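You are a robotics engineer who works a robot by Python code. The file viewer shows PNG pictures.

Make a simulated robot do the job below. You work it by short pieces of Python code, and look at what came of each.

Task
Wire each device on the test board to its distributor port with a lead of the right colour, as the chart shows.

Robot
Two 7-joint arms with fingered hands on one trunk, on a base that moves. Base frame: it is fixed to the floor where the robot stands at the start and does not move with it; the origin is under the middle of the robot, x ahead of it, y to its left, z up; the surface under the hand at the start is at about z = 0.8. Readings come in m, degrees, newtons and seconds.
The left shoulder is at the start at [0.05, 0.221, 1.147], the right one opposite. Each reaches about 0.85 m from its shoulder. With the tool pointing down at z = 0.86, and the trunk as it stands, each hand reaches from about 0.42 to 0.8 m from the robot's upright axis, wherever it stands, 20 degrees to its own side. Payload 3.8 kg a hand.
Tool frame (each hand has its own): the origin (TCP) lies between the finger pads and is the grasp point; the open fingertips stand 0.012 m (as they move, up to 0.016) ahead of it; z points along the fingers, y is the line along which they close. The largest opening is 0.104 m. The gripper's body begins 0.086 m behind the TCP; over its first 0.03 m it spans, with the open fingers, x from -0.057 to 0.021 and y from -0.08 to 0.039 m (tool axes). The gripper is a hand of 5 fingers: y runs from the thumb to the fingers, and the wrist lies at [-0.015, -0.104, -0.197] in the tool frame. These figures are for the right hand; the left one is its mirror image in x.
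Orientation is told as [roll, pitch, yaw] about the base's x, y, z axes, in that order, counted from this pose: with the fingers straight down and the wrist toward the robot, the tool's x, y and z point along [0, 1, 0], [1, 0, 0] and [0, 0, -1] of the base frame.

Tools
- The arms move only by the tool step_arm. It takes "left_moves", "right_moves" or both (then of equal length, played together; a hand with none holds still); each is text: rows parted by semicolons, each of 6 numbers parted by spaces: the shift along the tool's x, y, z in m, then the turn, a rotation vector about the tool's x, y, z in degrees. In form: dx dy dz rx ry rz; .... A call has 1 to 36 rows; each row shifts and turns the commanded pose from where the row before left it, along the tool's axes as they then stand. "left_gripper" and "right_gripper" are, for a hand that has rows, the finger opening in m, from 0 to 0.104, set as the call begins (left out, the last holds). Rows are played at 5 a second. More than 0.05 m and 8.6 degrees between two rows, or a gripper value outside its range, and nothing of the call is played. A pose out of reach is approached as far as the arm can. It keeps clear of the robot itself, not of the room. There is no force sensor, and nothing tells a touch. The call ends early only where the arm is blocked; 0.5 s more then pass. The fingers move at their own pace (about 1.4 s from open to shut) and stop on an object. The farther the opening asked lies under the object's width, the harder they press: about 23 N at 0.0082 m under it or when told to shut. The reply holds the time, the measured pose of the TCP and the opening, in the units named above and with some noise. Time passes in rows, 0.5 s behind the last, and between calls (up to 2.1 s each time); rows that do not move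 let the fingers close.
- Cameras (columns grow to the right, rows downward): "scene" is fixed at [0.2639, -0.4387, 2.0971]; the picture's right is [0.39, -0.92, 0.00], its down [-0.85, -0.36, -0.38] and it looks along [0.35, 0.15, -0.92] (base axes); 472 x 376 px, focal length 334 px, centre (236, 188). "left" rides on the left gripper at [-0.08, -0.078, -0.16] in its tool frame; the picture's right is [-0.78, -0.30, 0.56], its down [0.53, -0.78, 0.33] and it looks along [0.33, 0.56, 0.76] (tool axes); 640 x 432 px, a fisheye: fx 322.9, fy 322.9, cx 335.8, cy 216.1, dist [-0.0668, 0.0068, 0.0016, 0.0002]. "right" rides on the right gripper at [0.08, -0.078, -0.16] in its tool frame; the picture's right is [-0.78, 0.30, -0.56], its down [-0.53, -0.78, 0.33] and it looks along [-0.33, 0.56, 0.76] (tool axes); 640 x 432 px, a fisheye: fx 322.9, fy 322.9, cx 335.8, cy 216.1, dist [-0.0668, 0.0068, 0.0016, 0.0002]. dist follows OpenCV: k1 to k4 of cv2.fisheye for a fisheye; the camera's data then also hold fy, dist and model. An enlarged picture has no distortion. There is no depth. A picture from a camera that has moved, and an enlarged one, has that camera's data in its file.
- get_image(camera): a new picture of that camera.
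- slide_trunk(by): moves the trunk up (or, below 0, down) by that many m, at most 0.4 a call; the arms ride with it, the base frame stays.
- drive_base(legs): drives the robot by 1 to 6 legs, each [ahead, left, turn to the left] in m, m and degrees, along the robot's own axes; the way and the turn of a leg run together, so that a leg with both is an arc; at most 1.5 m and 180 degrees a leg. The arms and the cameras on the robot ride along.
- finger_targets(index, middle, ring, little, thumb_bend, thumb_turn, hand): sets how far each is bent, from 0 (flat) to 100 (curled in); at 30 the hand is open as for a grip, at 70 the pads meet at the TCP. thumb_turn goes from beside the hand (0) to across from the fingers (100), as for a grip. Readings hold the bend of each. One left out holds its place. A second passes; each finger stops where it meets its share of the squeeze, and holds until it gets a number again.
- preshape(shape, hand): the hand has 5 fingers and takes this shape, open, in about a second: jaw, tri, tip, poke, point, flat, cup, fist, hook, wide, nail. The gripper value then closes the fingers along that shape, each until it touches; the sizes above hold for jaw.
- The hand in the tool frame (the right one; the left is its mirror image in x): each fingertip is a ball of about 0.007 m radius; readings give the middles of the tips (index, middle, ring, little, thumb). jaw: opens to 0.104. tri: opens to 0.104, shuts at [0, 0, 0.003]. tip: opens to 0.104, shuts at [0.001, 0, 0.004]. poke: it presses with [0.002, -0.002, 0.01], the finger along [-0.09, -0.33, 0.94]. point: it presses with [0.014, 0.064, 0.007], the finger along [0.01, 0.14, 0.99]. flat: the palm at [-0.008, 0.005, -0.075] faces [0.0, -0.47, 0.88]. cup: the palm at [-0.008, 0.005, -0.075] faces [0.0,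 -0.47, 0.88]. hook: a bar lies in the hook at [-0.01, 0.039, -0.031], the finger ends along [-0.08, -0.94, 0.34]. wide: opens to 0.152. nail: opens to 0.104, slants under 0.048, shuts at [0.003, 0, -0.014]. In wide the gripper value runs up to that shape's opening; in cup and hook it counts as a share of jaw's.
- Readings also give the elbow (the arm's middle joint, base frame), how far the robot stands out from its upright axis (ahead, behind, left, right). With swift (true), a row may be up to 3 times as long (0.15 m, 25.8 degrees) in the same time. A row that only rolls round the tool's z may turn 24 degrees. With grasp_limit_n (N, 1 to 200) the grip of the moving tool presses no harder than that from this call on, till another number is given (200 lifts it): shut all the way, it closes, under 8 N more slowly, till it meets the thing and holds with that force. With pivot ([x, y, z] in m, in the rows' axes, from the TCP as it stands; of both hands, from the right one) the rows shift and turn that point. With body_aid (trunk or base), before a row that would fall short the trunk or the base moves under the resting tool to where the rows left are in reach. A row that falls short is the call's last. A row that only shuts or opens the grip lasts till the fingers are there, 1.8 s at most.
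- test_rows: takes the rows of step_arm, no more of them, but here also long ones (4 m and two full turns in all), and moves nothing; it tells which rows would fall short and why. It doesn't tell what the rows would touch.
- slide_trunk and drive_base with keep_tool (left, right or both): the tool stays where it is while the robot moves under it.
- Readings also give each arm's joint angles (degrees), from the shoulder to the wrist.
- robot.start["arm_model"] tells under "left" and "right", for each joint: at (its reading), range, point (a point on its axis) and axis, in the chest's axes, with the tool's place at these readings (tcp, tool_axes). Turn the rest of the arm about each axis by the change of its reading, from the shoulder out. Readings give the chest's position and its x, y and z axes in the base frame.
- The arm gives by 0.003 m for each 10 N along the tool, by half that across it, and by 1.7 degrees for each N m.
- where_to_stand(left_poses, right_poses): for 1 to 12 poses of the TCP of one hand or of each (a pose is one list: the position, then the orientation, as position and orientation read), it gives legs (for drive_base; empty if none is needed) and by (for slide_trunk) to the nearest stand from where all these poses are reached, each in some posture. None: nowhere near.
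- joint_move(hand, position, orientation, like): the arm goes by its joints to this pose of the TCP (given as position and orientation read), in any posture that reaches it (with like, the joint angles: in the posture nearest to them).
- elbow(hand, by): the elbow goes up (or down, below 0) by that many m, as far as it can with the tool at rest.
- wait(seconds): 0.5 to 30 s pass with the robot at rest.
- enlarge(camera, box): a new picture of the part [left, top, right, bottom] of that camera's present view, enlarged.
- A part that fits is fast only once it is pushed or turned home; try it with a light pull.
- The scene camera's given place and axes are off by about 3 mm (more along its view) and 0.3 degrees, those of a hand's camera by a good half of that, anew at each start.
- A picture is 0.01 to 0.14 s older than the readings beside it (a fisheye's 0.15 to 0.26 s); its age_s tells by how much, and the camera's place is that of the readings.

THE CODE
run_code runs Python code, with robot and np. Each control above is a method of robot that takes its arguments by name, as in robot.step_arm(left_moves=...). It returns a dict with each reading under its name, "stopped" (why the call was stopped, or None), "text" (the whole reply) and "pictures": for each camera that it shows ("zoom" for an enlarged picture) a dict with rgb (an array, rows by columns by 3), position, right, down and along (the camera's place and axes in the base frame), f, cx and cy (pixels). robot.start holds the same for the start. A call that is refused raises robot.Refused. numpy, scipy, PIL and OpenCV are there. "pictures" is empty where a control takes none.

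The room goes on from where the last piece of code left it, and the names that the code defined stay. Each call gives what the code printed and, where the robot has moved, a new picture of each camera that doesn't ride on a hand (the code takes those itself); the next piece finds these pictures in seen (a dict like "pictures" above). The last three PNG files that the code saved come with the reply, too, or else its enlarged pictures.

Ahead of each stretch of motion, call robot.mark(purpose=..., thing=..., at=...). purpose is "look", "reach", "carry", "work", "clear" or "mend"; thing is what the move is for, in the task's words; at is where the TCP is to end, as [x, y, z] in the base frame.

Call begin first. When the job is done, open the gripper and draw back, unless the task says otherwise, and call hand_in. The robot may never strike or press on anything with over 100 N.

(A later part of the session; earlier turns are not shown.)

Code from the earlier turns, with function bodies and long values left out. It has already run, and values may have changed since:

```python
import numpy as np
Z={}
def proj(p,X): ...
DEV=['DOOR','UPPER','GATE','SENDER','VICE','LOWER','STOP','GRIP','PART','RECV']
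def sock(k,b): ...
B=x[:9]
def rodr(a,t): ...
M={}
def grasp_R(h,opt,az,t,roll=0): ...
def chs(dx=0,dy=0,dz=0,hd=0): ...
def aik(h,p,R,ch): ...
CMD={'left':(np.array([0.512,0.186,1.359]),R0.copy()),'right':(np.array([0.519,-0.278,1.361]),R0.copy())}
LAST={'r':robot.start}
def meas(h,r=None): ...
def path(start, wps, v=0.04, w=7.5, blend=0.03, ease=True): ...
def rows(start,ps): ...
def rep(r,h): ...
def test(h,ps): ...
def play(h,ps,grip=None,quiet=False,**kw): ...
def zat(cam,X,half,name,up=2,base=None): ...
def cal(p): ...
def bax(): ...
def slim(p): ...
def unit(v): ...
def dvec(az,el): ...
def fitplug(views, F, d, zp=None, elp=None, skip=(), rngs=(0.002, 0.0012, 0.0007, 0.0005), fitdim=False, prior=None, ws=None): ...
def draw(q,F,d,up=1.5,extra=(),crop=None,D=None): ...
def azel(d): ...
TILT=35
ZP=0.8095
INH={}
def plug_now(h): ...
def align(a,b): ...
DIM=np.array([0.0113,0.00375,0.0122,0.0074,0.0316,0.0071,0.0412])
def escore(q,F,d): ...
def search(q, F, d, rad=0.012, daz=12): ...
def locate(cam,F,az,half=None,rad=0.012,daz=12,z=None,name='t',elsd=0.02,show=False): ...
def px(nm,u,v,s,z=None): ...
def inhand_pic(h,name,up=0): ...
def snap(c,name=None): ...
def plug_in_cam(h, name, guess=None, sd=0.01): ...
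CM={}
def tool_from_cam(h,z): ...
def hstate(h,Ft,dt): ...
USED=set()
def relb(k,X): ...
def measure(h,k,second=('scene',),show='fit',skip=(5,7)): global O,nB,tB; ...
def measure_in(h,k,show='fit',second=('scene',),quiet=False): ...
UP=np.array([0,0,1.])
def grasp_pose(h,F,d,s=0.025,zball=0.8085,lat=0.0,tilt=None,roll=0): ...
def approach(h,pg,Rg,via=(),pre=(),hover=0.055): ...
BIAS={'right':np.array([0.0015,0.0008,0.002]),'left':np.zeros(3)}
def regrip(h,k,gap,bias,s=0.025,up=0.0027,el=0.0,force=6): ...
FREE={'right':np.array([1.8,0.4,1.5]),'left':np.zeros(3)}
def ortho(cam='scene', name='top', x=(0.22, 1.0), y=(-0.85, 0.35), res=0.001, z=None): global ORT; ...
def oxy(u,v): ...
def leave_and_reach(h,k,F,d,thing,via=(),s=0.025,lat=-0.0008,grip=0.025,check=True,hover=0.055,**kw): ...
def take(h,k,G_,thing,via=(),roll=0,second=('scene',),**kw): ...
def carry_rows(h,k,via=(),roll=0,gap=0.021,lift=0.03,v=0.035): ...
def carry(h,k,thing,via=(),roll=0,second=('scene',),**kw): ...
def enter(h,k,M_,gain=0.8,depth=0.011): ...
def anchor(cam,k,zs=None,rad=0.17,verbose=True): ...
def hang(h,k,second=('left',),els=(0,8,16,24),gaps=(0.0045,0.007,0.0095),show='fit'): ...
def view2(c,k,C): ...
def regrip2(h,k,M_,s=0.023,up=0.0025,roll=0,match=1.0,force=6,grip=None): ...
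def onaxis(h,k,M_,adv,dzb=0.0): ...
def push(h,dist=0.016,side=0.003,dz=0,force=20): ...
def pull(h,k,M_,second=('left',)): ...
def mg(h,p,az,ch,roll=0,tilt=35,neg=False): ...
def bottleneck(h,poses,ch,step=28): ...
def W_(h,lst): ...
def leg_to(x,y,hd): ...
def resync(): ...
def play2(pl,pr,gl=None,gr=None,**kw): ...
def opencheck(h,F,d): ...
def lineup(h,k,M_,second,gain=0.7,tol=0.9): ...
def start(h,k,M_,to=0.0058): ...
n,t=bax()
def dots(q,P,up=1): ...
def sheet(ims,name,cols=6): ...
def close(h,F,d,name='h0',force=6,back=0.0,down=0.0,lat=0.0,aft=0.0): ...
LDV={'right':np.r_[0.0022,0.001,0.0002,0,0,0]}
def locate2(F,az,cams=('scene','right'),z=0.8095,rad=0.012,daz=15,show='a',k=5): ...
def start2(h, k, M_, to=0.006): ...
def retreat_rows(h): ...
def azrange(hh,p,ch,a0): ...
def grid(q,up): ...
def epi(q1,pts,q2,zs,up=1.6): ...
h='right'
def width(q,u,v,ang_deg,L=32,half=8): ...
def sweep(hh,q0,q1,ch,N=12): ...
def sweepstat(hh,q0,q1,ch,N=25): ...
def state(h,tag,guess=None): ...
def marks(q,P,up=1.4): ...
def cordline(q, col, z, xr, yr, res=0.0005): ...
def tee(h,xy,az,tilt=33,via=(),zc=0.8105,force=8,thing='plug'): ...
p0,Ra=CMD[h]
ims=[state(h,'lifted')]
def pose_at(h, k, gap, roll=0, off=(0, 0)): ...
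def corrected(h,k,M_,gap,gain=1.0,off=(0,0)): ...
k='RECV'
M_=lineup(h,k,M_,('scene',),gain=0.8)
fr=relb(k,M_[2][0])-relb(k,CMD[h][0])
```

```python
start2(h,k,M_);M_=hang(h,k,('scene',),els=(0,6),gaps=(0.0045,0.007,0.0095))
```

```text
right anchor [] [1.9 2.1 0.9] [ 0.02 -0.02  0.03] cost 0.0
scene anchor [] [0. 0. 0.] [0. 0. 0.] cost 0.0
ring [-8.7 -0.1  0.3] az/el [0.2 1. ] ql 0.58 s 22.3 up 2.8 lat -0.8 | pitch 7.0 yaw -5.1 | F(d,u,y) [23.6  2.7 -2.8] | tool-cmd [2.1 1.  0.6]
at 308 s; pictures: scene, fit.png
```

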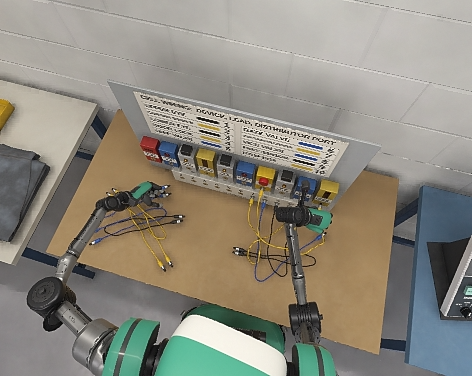

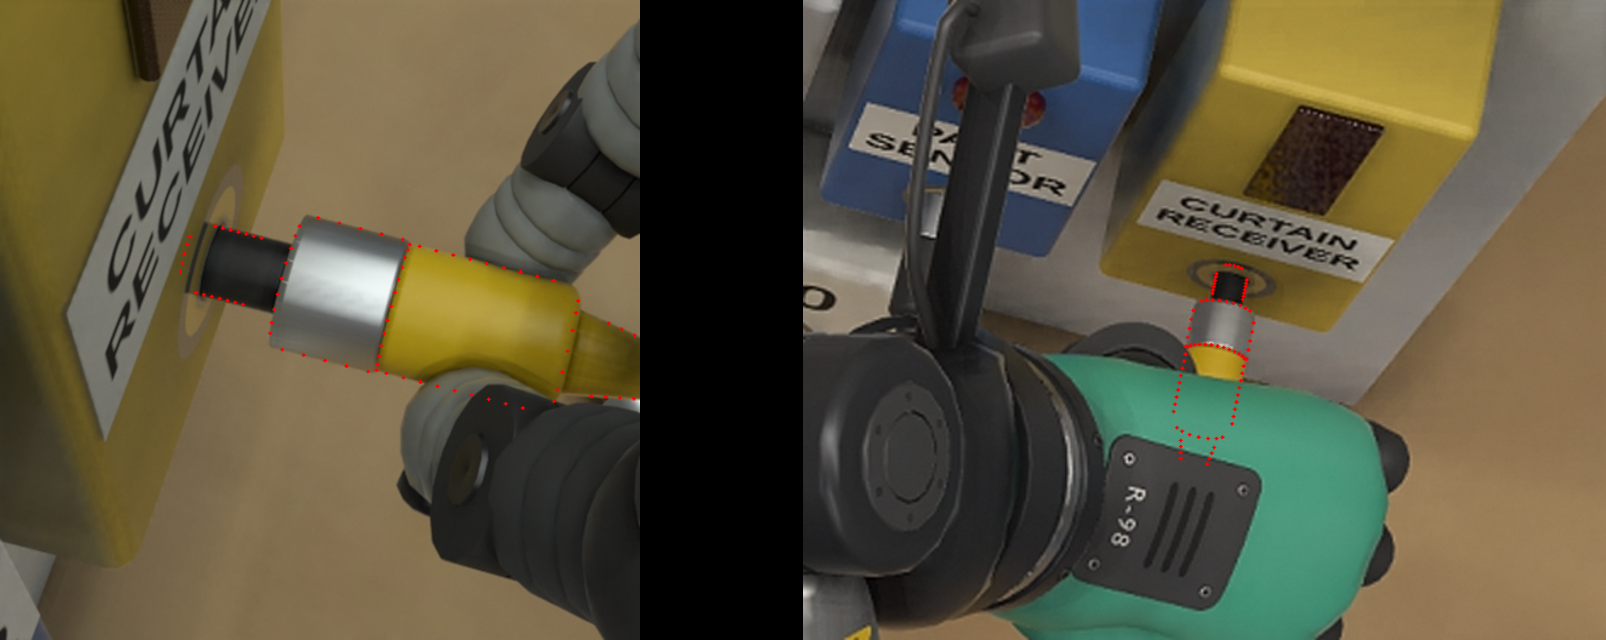

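```python
r=push(h,0.0168,0.0045,0.0,20)
M_=hang(h,k,('scene',),els=(0,),gaps=(0,0.002,0.0045))
if relb(k,M_[0])[0]>-0.8:M2=pull(h,k,M_,('scene',));print(USED)
```

```text
right t 309.5 pos [ 0.7332 -0.5573  0.9682] err mm [-5.1 -3.1  1.5] rot [ 0.1  0.4 -0.8] open 0.0075 q [34.1, 1.9, -15.9, 90.9, -38.1, -110.1, 109.8] 
right anchor [] [1.9 2.1 0.9] [ 0.02 -0.02  0.03] cost 0.0
scene anchor [] [0. 0. 0.] [0. 0. 0.] cost 0.0
ring [ 0.4 -0.3 -1.3] az/el [-2.  -1.6] ql 0.38 s 19.9 up 1.2 lat 1.5 | pitch 4.7 yaw -3.4 | F(d,u,y) [21.8 -0.1  0.3] | tool-cmd [-3.3 -0.7  1.7]
right t 310.6 pos [ 0.7289 -0.5576  0.9682] err mm [1.1 0.1 0.7] rot [ 0.1  0.1 -0. ] open 0.0084 q [32.7, 2.2, -16.0, 93.3, -38.3, -110.3, 109.2] 
right anchor [] [1.9 2.1 0.9] [ 0.02 -0.02  0.03] cost 0.0
scene anchor [] [0. 0. 0.] [0. 0. 0.] cost 0.0
ring [ 0.1 -0.  -1. ] az/el [-2.5 -2.3] ql 0.29 s 22.4 up 3.3 lat 1.1 | pitch 3.8 yaw -2.4 | F(d,u,y) [24.2  1.9  0.2] | tool-cmd [ 4.6  1.8 -0.7]
HOLDS
{7, 8, 9, 10, 'STOP', 'PART', 'RECV'}
at 311 s; pictures: scene, fit.png, a.png
```

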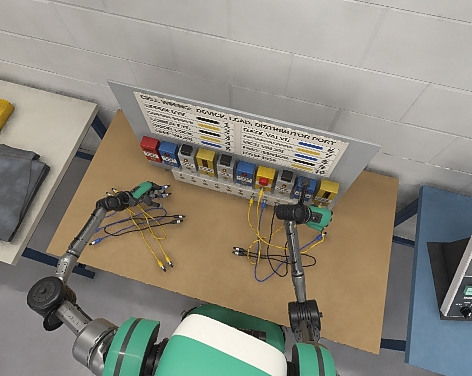

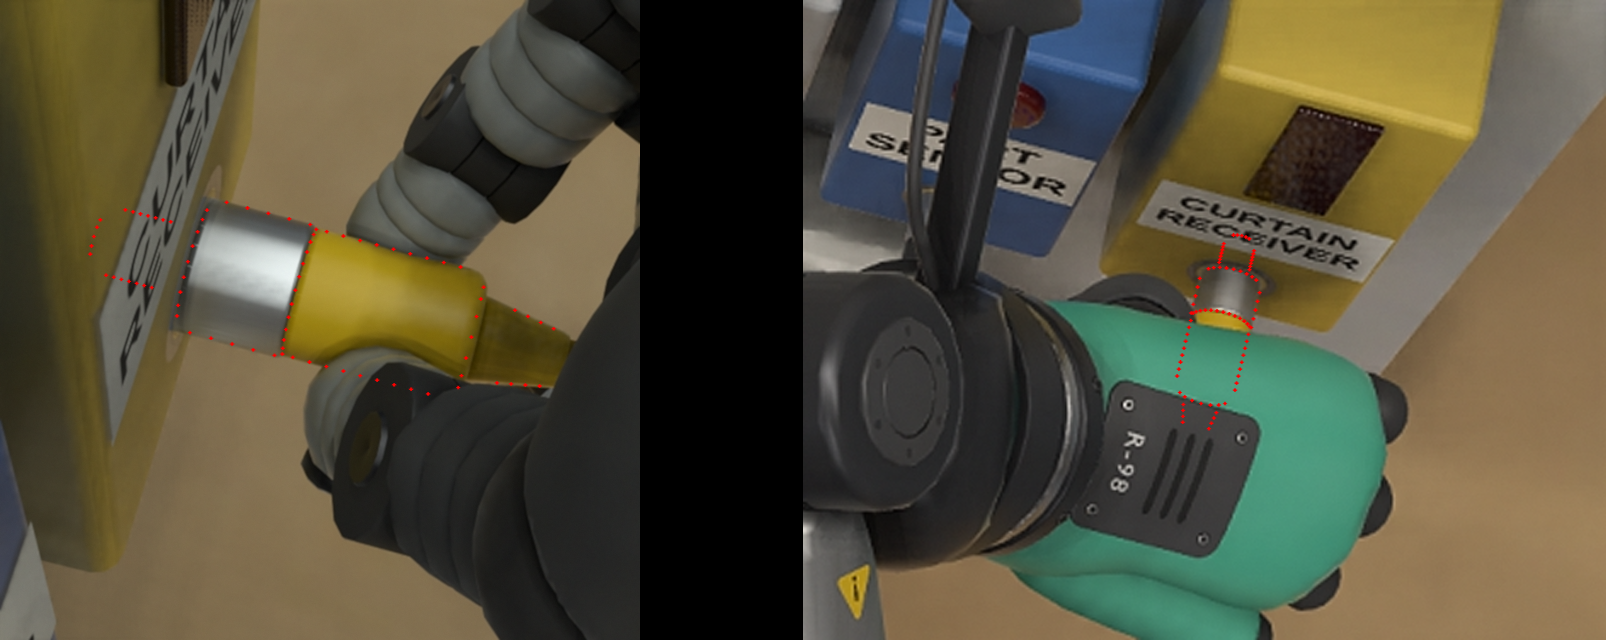

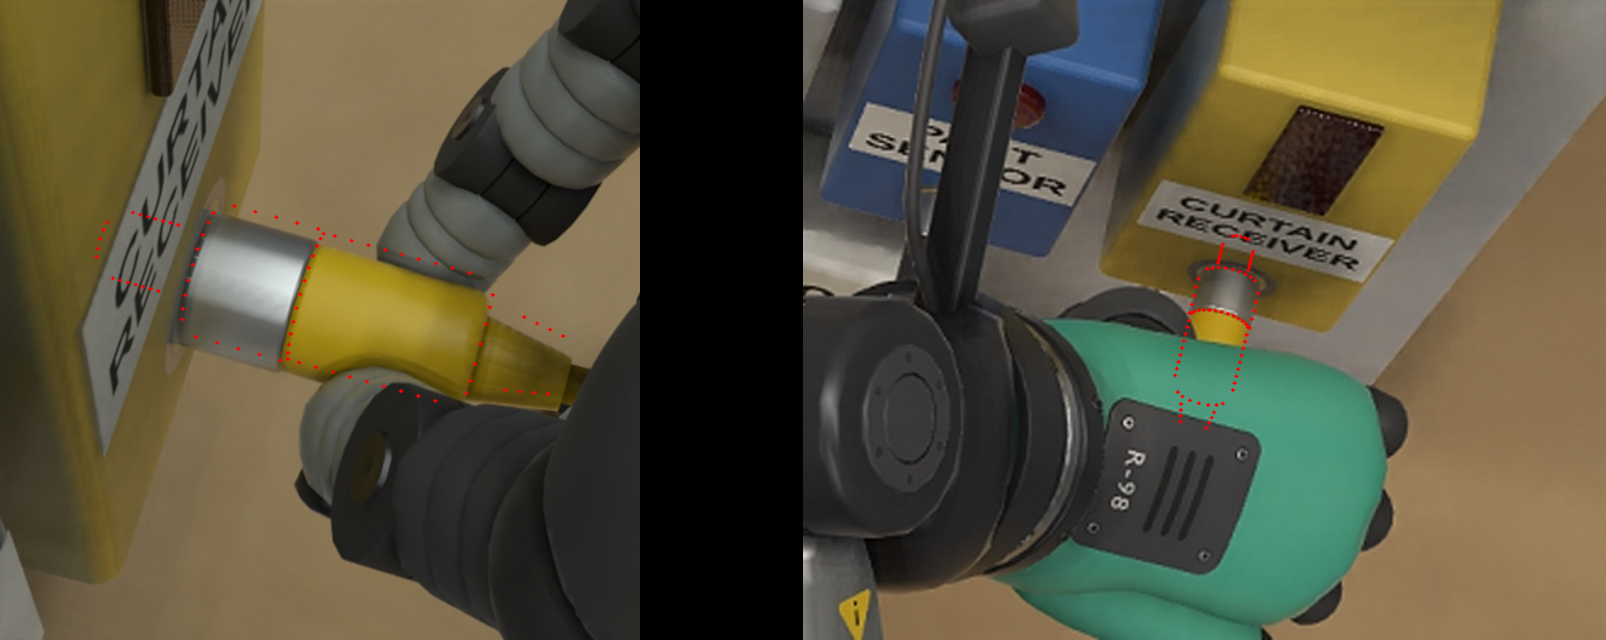

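```python
RET=[0.035,0.045,0.0,6]
pre,wp=retreat_rows(h);pre=[(p+0.002*n,R) for p,R in pre]
pk=(np.array([0.64,-0.62,1.03]),grasp_R(h,'B',25,32,0))
ps=pre+path(pre[-1],[wp,pk],v=0.035,blend=0.015);tx=test(h,ps)['text'];print(len(ps),tx.split('\n')[0])
if tx.startswith('every'):
    robot.mark(purpose='clear',thing='plug in CURTAIN RECEIVER',at=pk[0].tolist())
    play(h,ps[:2],grip=0.023,quiet=True);play(h,ps[2:])
    robot.mark(purpose='reach',thing='plug of a blue lead',at=[0.622,0.061,0.812])
    r=robot.drive_base(legs=[[0,0,-15]],keep_tool='left');LAST['r']=r;print(r['stopped'],r['robot x, y, heading']);resync();rep(r,'left');rep(r,'right')
    snap('left','l0')
```

```text
7 every row is in reach
right t 313.0 pos [ 0.6391 -0.6206  1.0306] err mm [-0.9 -0.6  0.6] rot [-0.  -0.2  0.2] open 0.0235 q [13.0, 14.5, -5.7, 133.6, -21.9, -108.7, 85.3] 
None [0.1175, -0.453, 0.3]
left t 315.7 pos [0.5572 0.003  0.8994] err mm [0. 0. 0.] rot [0. 0. 0.] open 0.0233 q [35.7, 93.6, -65.5, 90.6, 156.6, -25.5, -32.9] 
right t 315.7 pos [ 0.581  -0.7473  1.0297] err mm [0. 0. 0.] rot [0. 0. 0.] open 0.0235 q [13.0, 14.4, -5.7, 133.5, -21.9, -108.7, 85.4]
at 316 s; pictures: scene, l0.png
```

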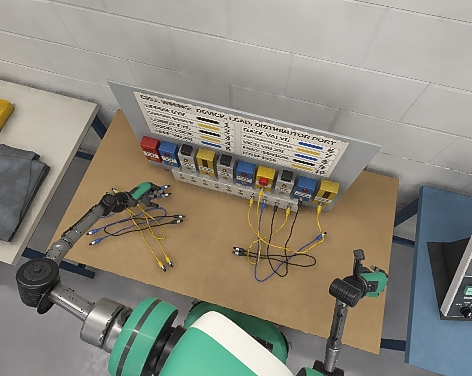

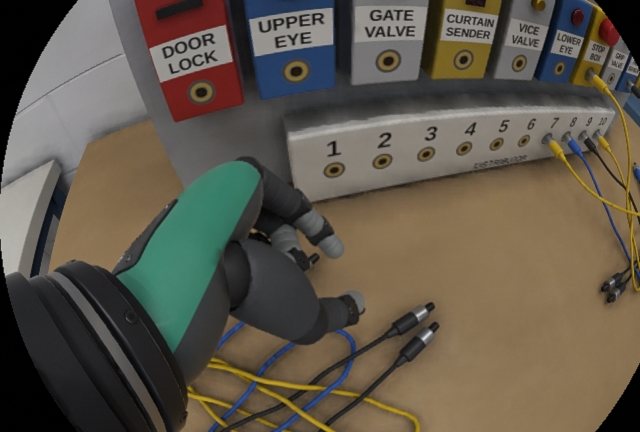

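```python
h='left';chB=chs(0.1175,-0.453,0,0.3);LDV.pop('left',None)
print(anchor('left',2,[],rad=0.3))
Fa,da,ql,im,q=locate('scene',np.array([0.638,0.044]),-47,z=ZP);Fb,db,ql,im2,q=locate('scene',np.array([0.608,0.025]),-52,z=ZP);sheet([im,im2],'a')
pg,Rg=grasp_pose(h,Fa,dvec(np.radians(-47),0),s=0.023,zball=0.8065,tilt=33)
ps=approach(h,pg,Rg,hover=0.05);print(len(ps),test(h,ps)['text'])
R5=grasp_R(h,'B',7,35,0);ps2=path((pg,Rg),[(pg+0.05*UP,Rg),(sock(5,B)-0.08*n,R5),(sock(5,B)-0.02*n,R5)]);print(len(ps2),test(h,ps+ps2)['text'])
rl=M[h]['rng']
for p_,R_ in((pg,Rg),(sock(5,B)-0.02*n,R5),(sock('GRIP',B)-0.02*n,R5)):
    Q,E=aik(h,p_,R_,chB);m=np.minimum(Q-rl[:,0],rl[:,1]-Q).min(1);print('--')
    for i in np.argsort(-m)[:24:6]:print(np.round(Q[i]),round(m[i]),np.round(E[i],2))
```

```text
left anchor [2, 1, 3, 4, 'GATE', 'SENDER', 'UPPER', 5, 'VICE', 'DOOR', 6, 'LOWER'] [ 0.2 -4.1  2. ] [-0.06 -0.08  0.13] cost 2.7
[ 0.0002 -0.0041  0.002  -0.001  -0.0014  0.0022]
scene F [0.6454 0.0444 0.8094] [-46.2   0.1] ql 0.77
scene F [0.6149 0.0241 0.8095] [-50.9  -0.5] ql 0.71
10 every row is in reach
left fingertips at the last pose, as now bent (base frame): [[0.644, 0.074, 0.807], [0.603, 0.084, 0.845], [0.588, 0.095, 0.843], [0.579, 0.104, 0.843], [0.615, 0.048, 0.808]]
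11 every row is in reach
left fingertips at the last pose, as now bent (base frame): [[0.693, -0.192, 0.849], [0.66, -0.219, 0.886], [0.643, -0.224, 0.883], [0.63, -0.227, 0.883], [0.698, -0.23, 0.85]]
--
[ 39.  76. -71.  77.  50.  -8.  87.] 67 [0.21 0.05 1.16]
[  5.  65. -20.  77.  62. -20.  54.] 67 [0.17 0.03 1.1 ]
[  1.  55.  -4.  77.  60. -28.  43.] 67 [0.16 0.01 1.06]
[  3.  37.  15.  77.  50. -42.  27.] 60 [ 0.17 -0.05  1.  ]
--
[  85.   29. -117.   83. -137.   87.   -0.] 27 [ 0.41 -0.11  1.18]
[ 25.   6. -24.  83. -34. -91. 126.] 24 [ 0.28 -0.21  0.97]
[ 28.  11. -30.  83. -28. -94. 131.] 21 [ 0.29 -0.19  0.98]
[ 33.  18. -40.  83. -18. -97. 137.] 18 [ 0.3  -0.16  1.  ]
--
[  98.   -5. -119.   61. -111.   95.   -4.] 18 [ 0.43 -0.28  1.24]
[ 103.   -9. -129.   61. -101.   90.   -2.] 14 [ 0.43 -0.3   1.26]
[ 108.  -13. -138.   61.  -90.   84.   -1.] 9 [ 0.42 -0.32  1.28]
[ 48. -17. -35.  61. 143. 108. -47.] 6 [ 0.35 -0.33  1.06]
at 316 s; pictures: scene, a.png
```

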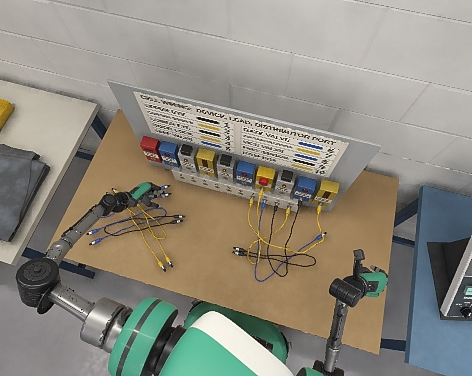

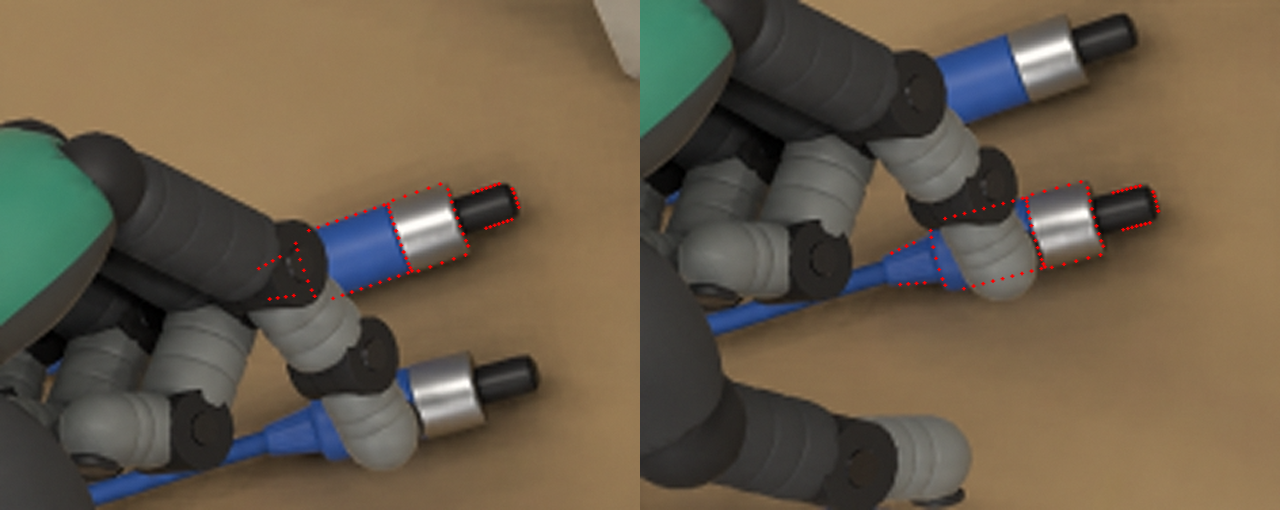

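```python
Fc=np.r_[Fa[:2]-[0.0005,-0.0035],ZP-0.001];dc=dvec(np.radians(-46.2),0)
G_=leave_and_reach(h,None,Fc,dc,'plug of a blue lead',s=0.0235,lat=0.0,grip=0.021,zball=0.8055,hover=0.045,tilt=33);print(LAST['r']['left_fingertips'])
```

```text
10 every row is in reach
left t 318.3 pos [0.6263 0.0663 0.813 ] err mm [-1.   0.1  4.6] rot [-0.1  0.1 -0.1] open 0.0209 q [32.0, 76.7, -62.4, 77.5, 51.1, -9.1, 84.7] 
open: s 24.6 up 0.8 lat -3.2 | pitch 0.9 yaw 0.5 | F(d,u,y) [26.6 -1.7 -3. ] ql 0.77
[[0.0003, 0.0171, 0.0035], [0.0088, -0.0034, -0.0469], [0.024, -0.0074, -0.0551], [0.036, -0.0085, -0.0623], [-0.0011, -0.0188, 0.0032]]
at 318 s; pictures: scene, g.png
```

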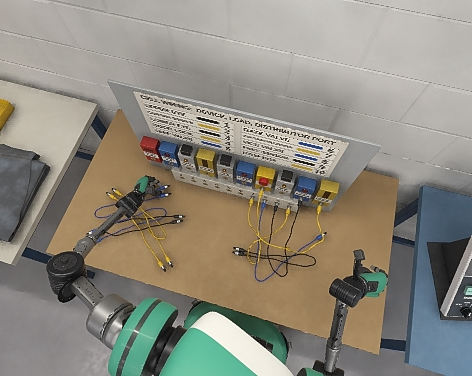

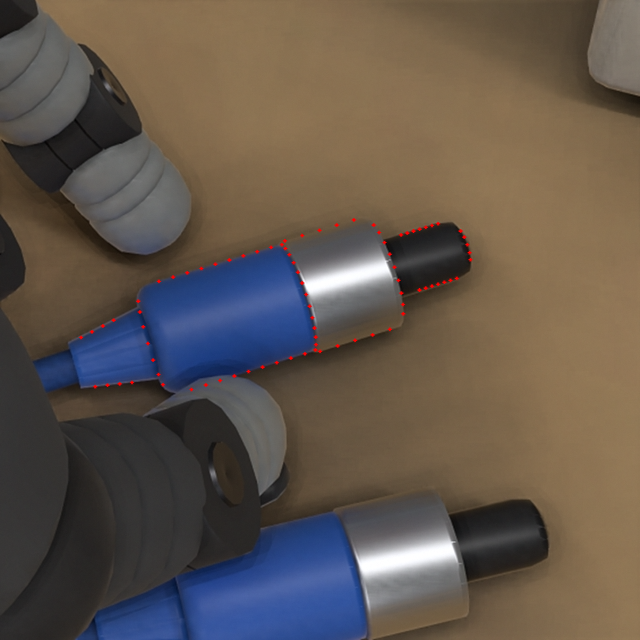

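```python
def fit_hand(h,F,d,name='t',zsd=0.0015):
    base=snap(h)[0];C=F-0.012*d;hf=max(14,np.max([np.abs(proj(base,C+0.04*v)-proj(base,C)).max() for v in np.eye(3)[:2]]))
    q=cal(zat(h,C,hf,name,0,base));F1,d1=search(q,F,d,0.007,6);F1,d1,ql=fitplug([q],F1,d1,zp=(F[2],zsd),elp=(0,0.03));print('fit',F1,azel(d1),'ql %.2f'%ql)
    return F1,d1,draw(q,F1,d1,1)
Ft_,dt_,im=fit_hand(h,np.r_[Fb[:2]+[0,0.002],G_[0][2]],db);print(G_[0],azel(G_[1]))
o=close(h,*G_,force=5,down=-0.001,aft=-0.002,lat=-0.002)
Ft_,dt_,im=fit_hand(h,Ft_,dt_);sheet([o[3],im],'g')
```

```text
fit [0.6131 0.0252 0.8125] [-50.9  -1.5] ql 0.75
[0.6439 0.0453 0.8114] [-45.8  -1. ]
0.0088 [-0.0004, 0.01, 0.0042] [-0.0007, -0.0143, 0.0031]
left t 321.0 pos [0.626  0.0649 0.8287] err mm [-1.2  1.5  0.3] rot [-0.1  0.1 -0.1] open 0.0074 q [31.9, 79.2, -61.1, 81.0, 51.4, -11.2, 85.3] 
s 23.3 up 1.9 lat -2.9 | pitch 1.7 yaw -1.1 | F(d,u,y) [25.2 -0.3 -3.4] ql 0.57 [-0.0007, 0.0106, 0.0054] [-0.0007, -0.0143, 0.0031]
fit [0.6183 0.0234 0.8108] [-46.6  -1.3] ql 0.89
at 323 s; pictures: scene, g.png
```

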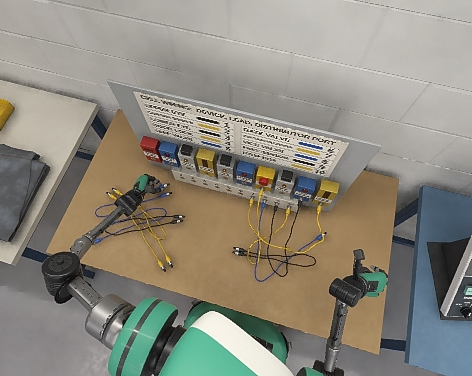

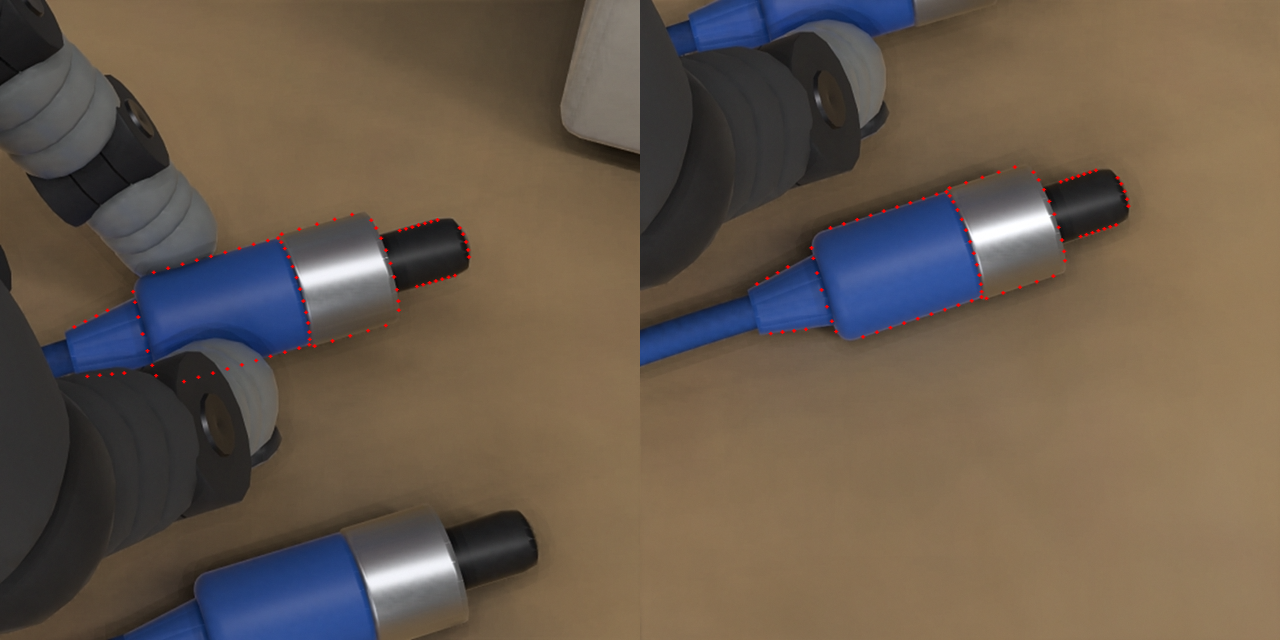

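```python
def tee2(h,Ft_,dt_,thing,slide=0.004,hgt=0.0147):
    p0,Ra=CMD[h];pc,Rc_=tool_from_cam(h,Z['h0']);bias=np.clip(pc-p0,-0.002,0.002)*[0.6,0.6,0];dn=unit(np.r_[dt_[:2],0]);dc=Ra@INH[h][1]
    Rg=rodr([0,0,1],np.arctan2(dn[1],dn[0])-np.arctan2(dc[1],dc[0]))@Ra;Ft,dt=INH[h];s_=(Ft-[0,0,0.0035])@dt;Gt=Ft-s_*dt
    p=Ft_-s_*dn+hgt*UP-Rg@Gt-bias;top=max(p[2]+0.012,p0[2])
    ps=path(CMD[h],[(np.r_[p0[:2],top],Ra),(np.r_[p[:2],top],Rg)],v=0.02,w=6,blend=0.01)+[(p+0.005*UP,Rg),(p+0.001*UP,Rg),(p-0.0005*UP,Rg),(p-0.0005*UP,Rg)]
    robot.mark(purpose='work',thing=thing+', rested on its partner to grip it deeper',at=p.tolist())
    play(h,ps,quiet=True);ims=[state(h,'on top')];p2=p-slide*UP
    play(h,[(0.5*(p+p2),Rg),(p2,Rg),(p2,Rg),(p2,Rg),(p2,Rg)],grasp_limit_n=1.5,quiet=True);ims.append(state(h,'slid'));sheet(ims,'g',3)
tee2(h,Ft_,dt_,'blue plug')
```

```text
on top s 23.4 up 1.9 lat -2.9 | pitch 1.5 yaw -1.5 | F(d,u,y) [25.3 -0.4 -3.6] ql 0.54 z 0.8267 cmd 0.8260 [-0.0007  0.0106  0.0054] [-0.0007 -0.0143  0.0031]
slid s 23.6 up 2.7 lat -2.8 | pitch 2.7 yaw -0.6 | F(d,u,y) [25.4  1.  -3. ] ql 0.58 z 0.8262 cmd 0.8225 [-0.0007  0.0106  0.0054] [-0.0007 -0.0143  0.0031]
at 327 s; pictures: scene, g.png
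```

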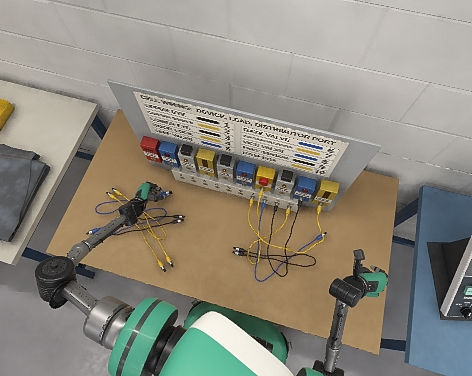

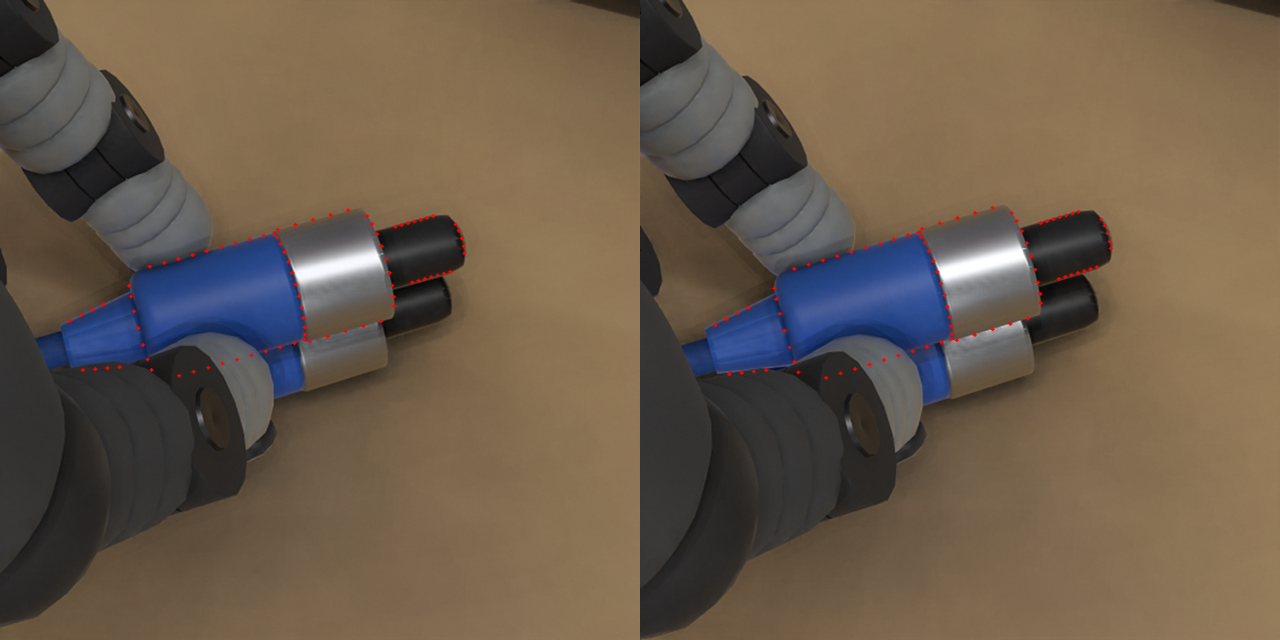

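```python
p0,Ra=CMD[h];p2=p0-0.0025*UP
play(h,[(p2,Ra)]*4,grip=0.0,grasp_limit_n=1.0,quiet=True);sheet([state(h,'slid')],'g')
```

```text
slid s 23.1 up 6.5 lat -3.7 | pitch 2.7 yaw -0.6 | F(d,u,y) [24.8  4.7 -3.9] ql 0.60 z 0.8215 cmd 0.8200 [-0.001   0.0118  0.0042] [-0.0005 -0.0151  0.004 ]
at 331 s; pictures: scene, g.png
```

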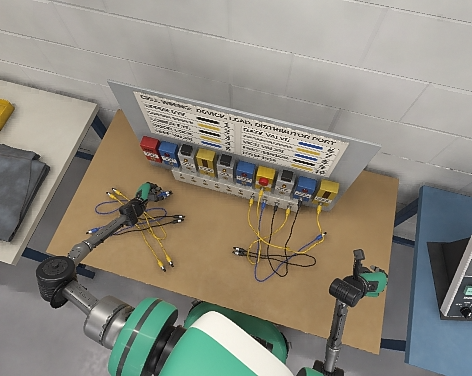

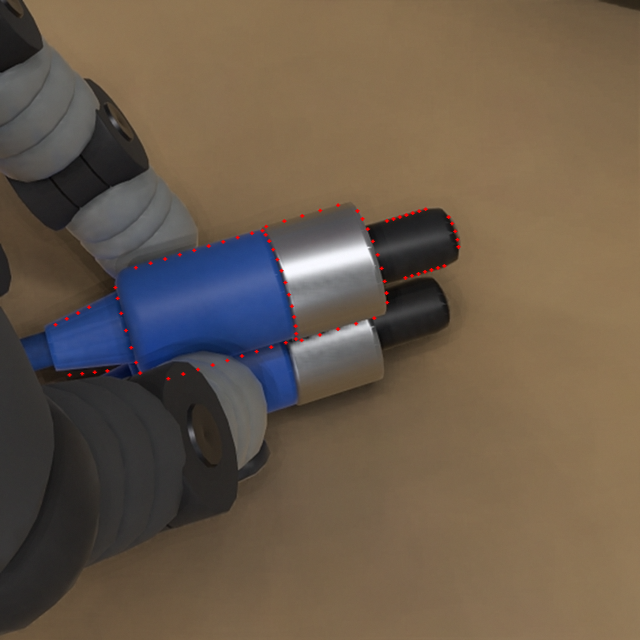

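```python
p0,Ra=CMD[h];p2=p0+0.0032*UP
play(h,[(p0,Ra),(p2,Ra),(p2,Ra)],grip=0.0155,grasp_limit_n=6,quiet=True)
play(h,[(p2,Ra)]*3,grip=0.0,grasp_limit_n=6,quiet=True);ims=[state(h,'pinched')]
play(h,[(p2+a*UP,Ra) for a in(0.002,0.006,0.012,0.012,0.012)],quiet=True);ims.append(state(h,'lifted'));sheet(ims,'g')
```

```text
pinched s 24.3 up 5.5 lat -2.5 | pitch 3.3 yaw -6.4 | F(d,u,y) [25.5  4.  -5.2] ql 0.51 z 0.8247 cmd 0.8232 [-0.0009  0.0116  0.0044] [-0.0007 -0.0118  0.0023]
lifted s 24.3 up 5.7 lat -2.5 | pitch 3.6 yaw -6.3 | F(d,u,y) [25.4  4.3 -5.2] ql 0.58 z 0.8358 cmd 0.8352 [-0.0009  0.0116  0.0044] [-0.0007 -0.0118  0.0023]
at 338 s; pictures: scene, g.png
```

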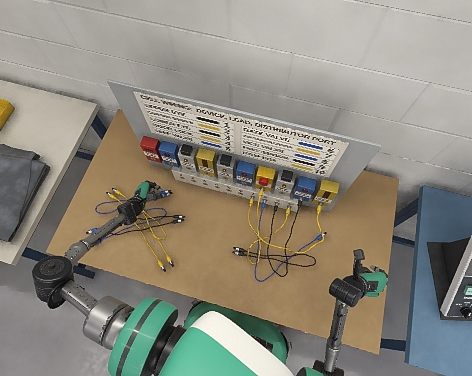

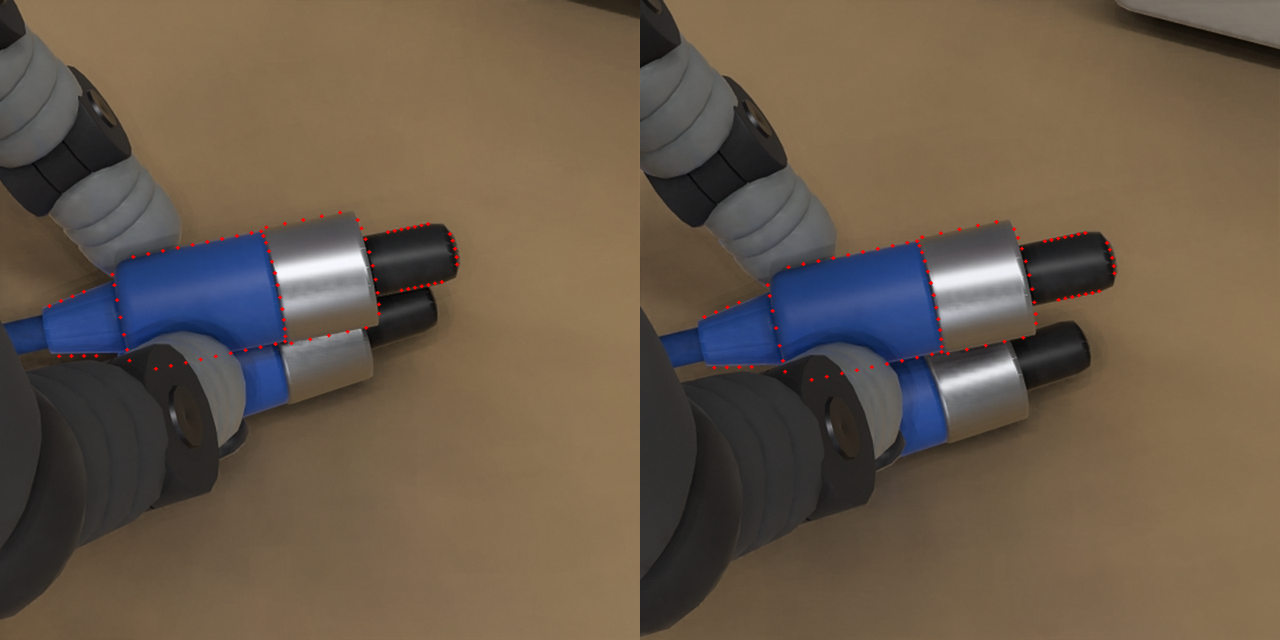

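```python
p3=p2+0.0003*UP;dn=unit(np.r_[dt_[:2],0])
play(h,[(p3+0.005*UP,Ra),(p3,Ra),(p3,Ra)],quiet=True)
play(h,[(p3,Ra),(p3,Ra),(p3+0.0012*dn,Ra)],grip=0.017,grasp_limit_n=20,quiet=True);p3=p3+0.0012*dn;ims=[state(h,'open')]
play(h,[(p3,Ra)]*3,grip=0.0,grasp_limit_n=6,quiet=True)
play(h,[(p3+a*UP,Ra) for a in(0.002,0.006,0.012,0.012,0.012)],quiet=True);ims.append(state(h,'lifted'));sheet(ims,'g')
```

```text
open s 23.8 up 4.8 lat -1.8 | pitch 4.2 yaw -7.7 | F(d,u,y) [24.9  3.6 -5. ] ql 0.46 z 0.8231 cmd 0.8235 [-0.0007  0.0151  0.0046] [-0.0001 -0.0161  0.0031]
lifted s 24.2 up 3.0 lat -1.9 | pitch 6.2 yaw -7.8 | F(d,u,y) [25.3  2.8 -5.2] ql 0.51 z 0.8352 cmd 0.8355 [-0.0007  0.0119  0.0037] [-0.0003 -0.0136  0.003 ]
at 346 s; pictures: scene, g.png
```

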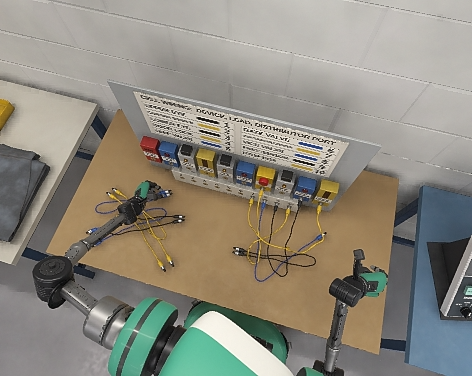

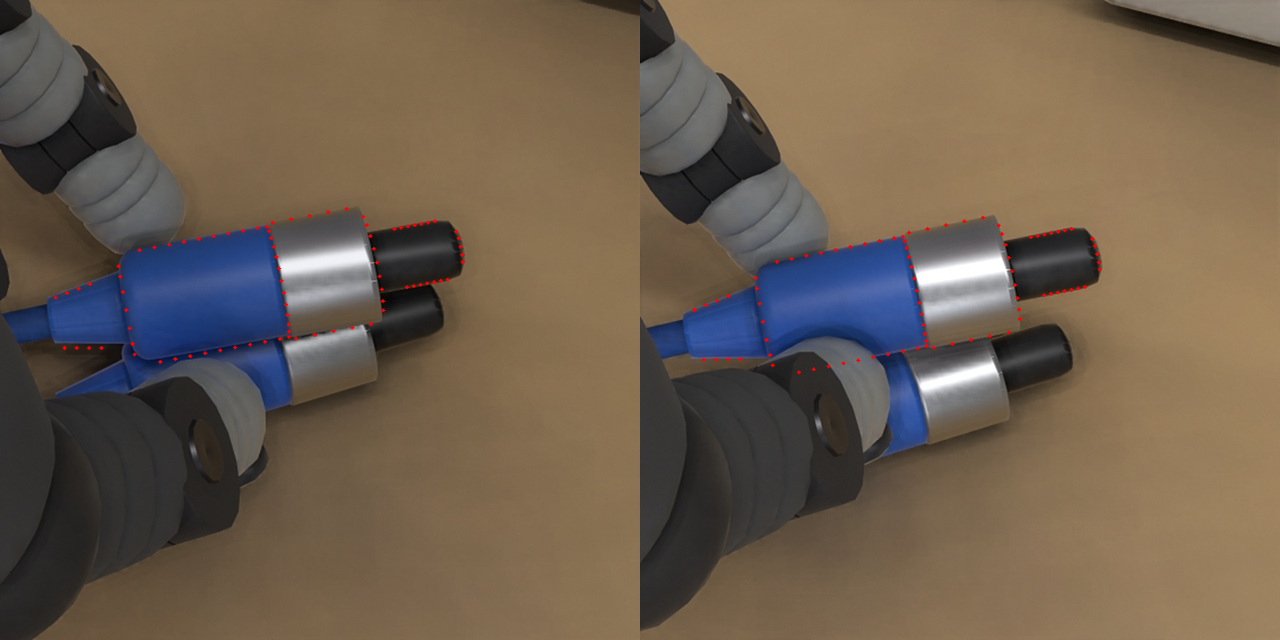

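```python
b0=cal(snap('right')[0])
def camat(hh,p,R,b0):
    q=dict(b0);Rc=R@CM[hh][1];q['position']=p+R@CM[hh][0];q['right'],q['down'],q['along']=Rc[:,0],Rc[:,1],Rc[:,2];return q
print(proj(camat('right',*meas('right'),b0),sock('RECV',B)),proj(b0,sock('RECV',B)))
for p_,az_ in(([0.58,-0.68,0.95],110),([0.58,-0.68,0.95],125),([0.60,-0.68,0.92],120),([0.54,-0.64,0.95],115),([0.62,-0.69,0.95],130)):
    R_=grasp_R('right','B',az_,35,0);q=camat('right',np.array(p_),R_,b0)
    ps=path(CMD['right'],[(np.array(p_),R_)]);Q,E=aik('right',np.array(p_),R_,chB);ok=Q[:,5]<0
    print(p_,az_,np.round(q['position'],2),[np.round(proj(q,sock(k,B))).tolist() for k in(1,5,'DOOR','GRIP')],test('right',ps)['text'].split('\n')[0][:60],np.round(Q[ok,5].min()),np.round(Q[ok,5].max()))
```

```text
[ 65.8295 360.5493] [ 66.0801 363.7465]
[0.58, -0.68, 0.95] 110 [ 0.52 -0.73  1.13] [[129.0, 79.0], [173.0, 92.0], [101.0, 39.0], [238.0, 48.0]] every row is in reach -114.0 -24.0
[0.58, -0.68, 0.95] 125 [ 0.53 -0.75  1.13] [[196.0, 48.0], [236.0, 68.0], [174.0, 4.0], [301.0, 37.0]] every row is in reach -115.0 -41.0
[0.6, -0.68, 0.92] 120 [ 0.55 -0.74  1.1 ] [[163.0, 50.0], [202.0, 66.0], [139.0, 8.0], [265.0, 24.0]] every row is in reach -115.0 -36.0
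[0.54, -0.64, 0.95] 115 [ 0.48 -0.7   1.13] [[171.0, 62.0], [221.0, 78.0], [143.0, 20.0], [303.0, 40.0]] every row is in reach -114.0 -21.0
[0.62, -0.69, 0.95] 130 [ 0.58 -0.76  1.13] [[203.0, 45.0], [236.0, 67.0], [184.0, 1.0], [291.0, 41.0]] every row is in reach -115.0 -52.0
at 348 s; pictures: scene
```

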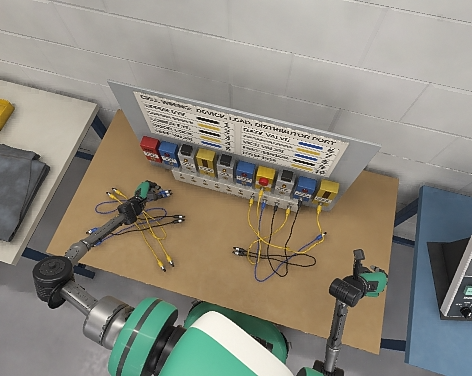

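```python
BIAS['left']=np.array([0.0,-0.002,0.001]);k=5
ps=carry_rows(h,k,via=[(np.array([0.615,-0.06,0.868]),grasp_R(h,'B',-30,35,0))],roll=0,lift=0.015,v=0.022)
pr=path(CMD['right'],[(np.array([0.58,-0.68,0.95]),grasp_R('right','B',115,35,0))],w=7)
tx=robot.test_rows(left_moves=rows(CMD['left'],ps))['text'];print(len(ps),len(pr),tx)
if tx.startswith('every'):
    robot.mark(purpose='carry',thing='blue plug to port 5',at=ps[-1][0].tolist())
    r=play2(ps,pr)
    if r['left_opening']>0.004:M_=measure(h,k,('right',))
    ortho(x=(0.27,0.75),y=(-0.35,0.33),res=0.0005,name='top')
```

```text
17 16 every row is in reach
left fingertips at the last pose, as now bent (base frame): [[0.666, -0.198, 0.846], [0.63, -0.222, 0.893], [0.612, -0.229, 0.89], [0.601, -0.234, 0.887], [0.671, -0.223, 0.846]]
left t 351.1 pos [ 0.666  -0.2097  0.847 ] err mm [-1.1  0.7 -1.5] rot [ 0.2 -0.1 -0.1] open 0.0097 q [39.3, 24.2, -52.5, 84.8, -4.1, -106.8, 151.3] 
right t 351.1 pos [ 0.5801 -0.6805  0.9513] err mm [ 0.1 -0.5  1.3] rot [0.  0.  0.1] open 0.0235 q [15.0, 32.6, 4.9, 100.5, 74.9, -84.8, -4.1] 
left anchor [5, 4, 6, 3, 'VICE', 'LOWER', 2] [0.4 0.4 1.3] [ 0.06 -0.06  0.06] cost 2.7
mono ring [-19.4   4.1  -3.1] tip [-8.2  3.9 -2. ] az/el [-1.   5.7] ql 0.45
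right anchor [5, 6, 'VICE', 'LOWER', 'SENDER'] [-0.4  0.2  1. ] [0.13 0.08 0.1 ] cost 1.8
both ring [-19.1   4.8  -4.6] tip [-7.9  4.5 -3.4] az/el [-1.4  6.4] ql 0.48
s 24.4 up -0.1 lat -0.9 | pitch 8.3 yaw -9.2 | F(d,u,y) [25.7  0.6 -4.8]
at 356 s; pictures: scene, fit.png, top.png
```

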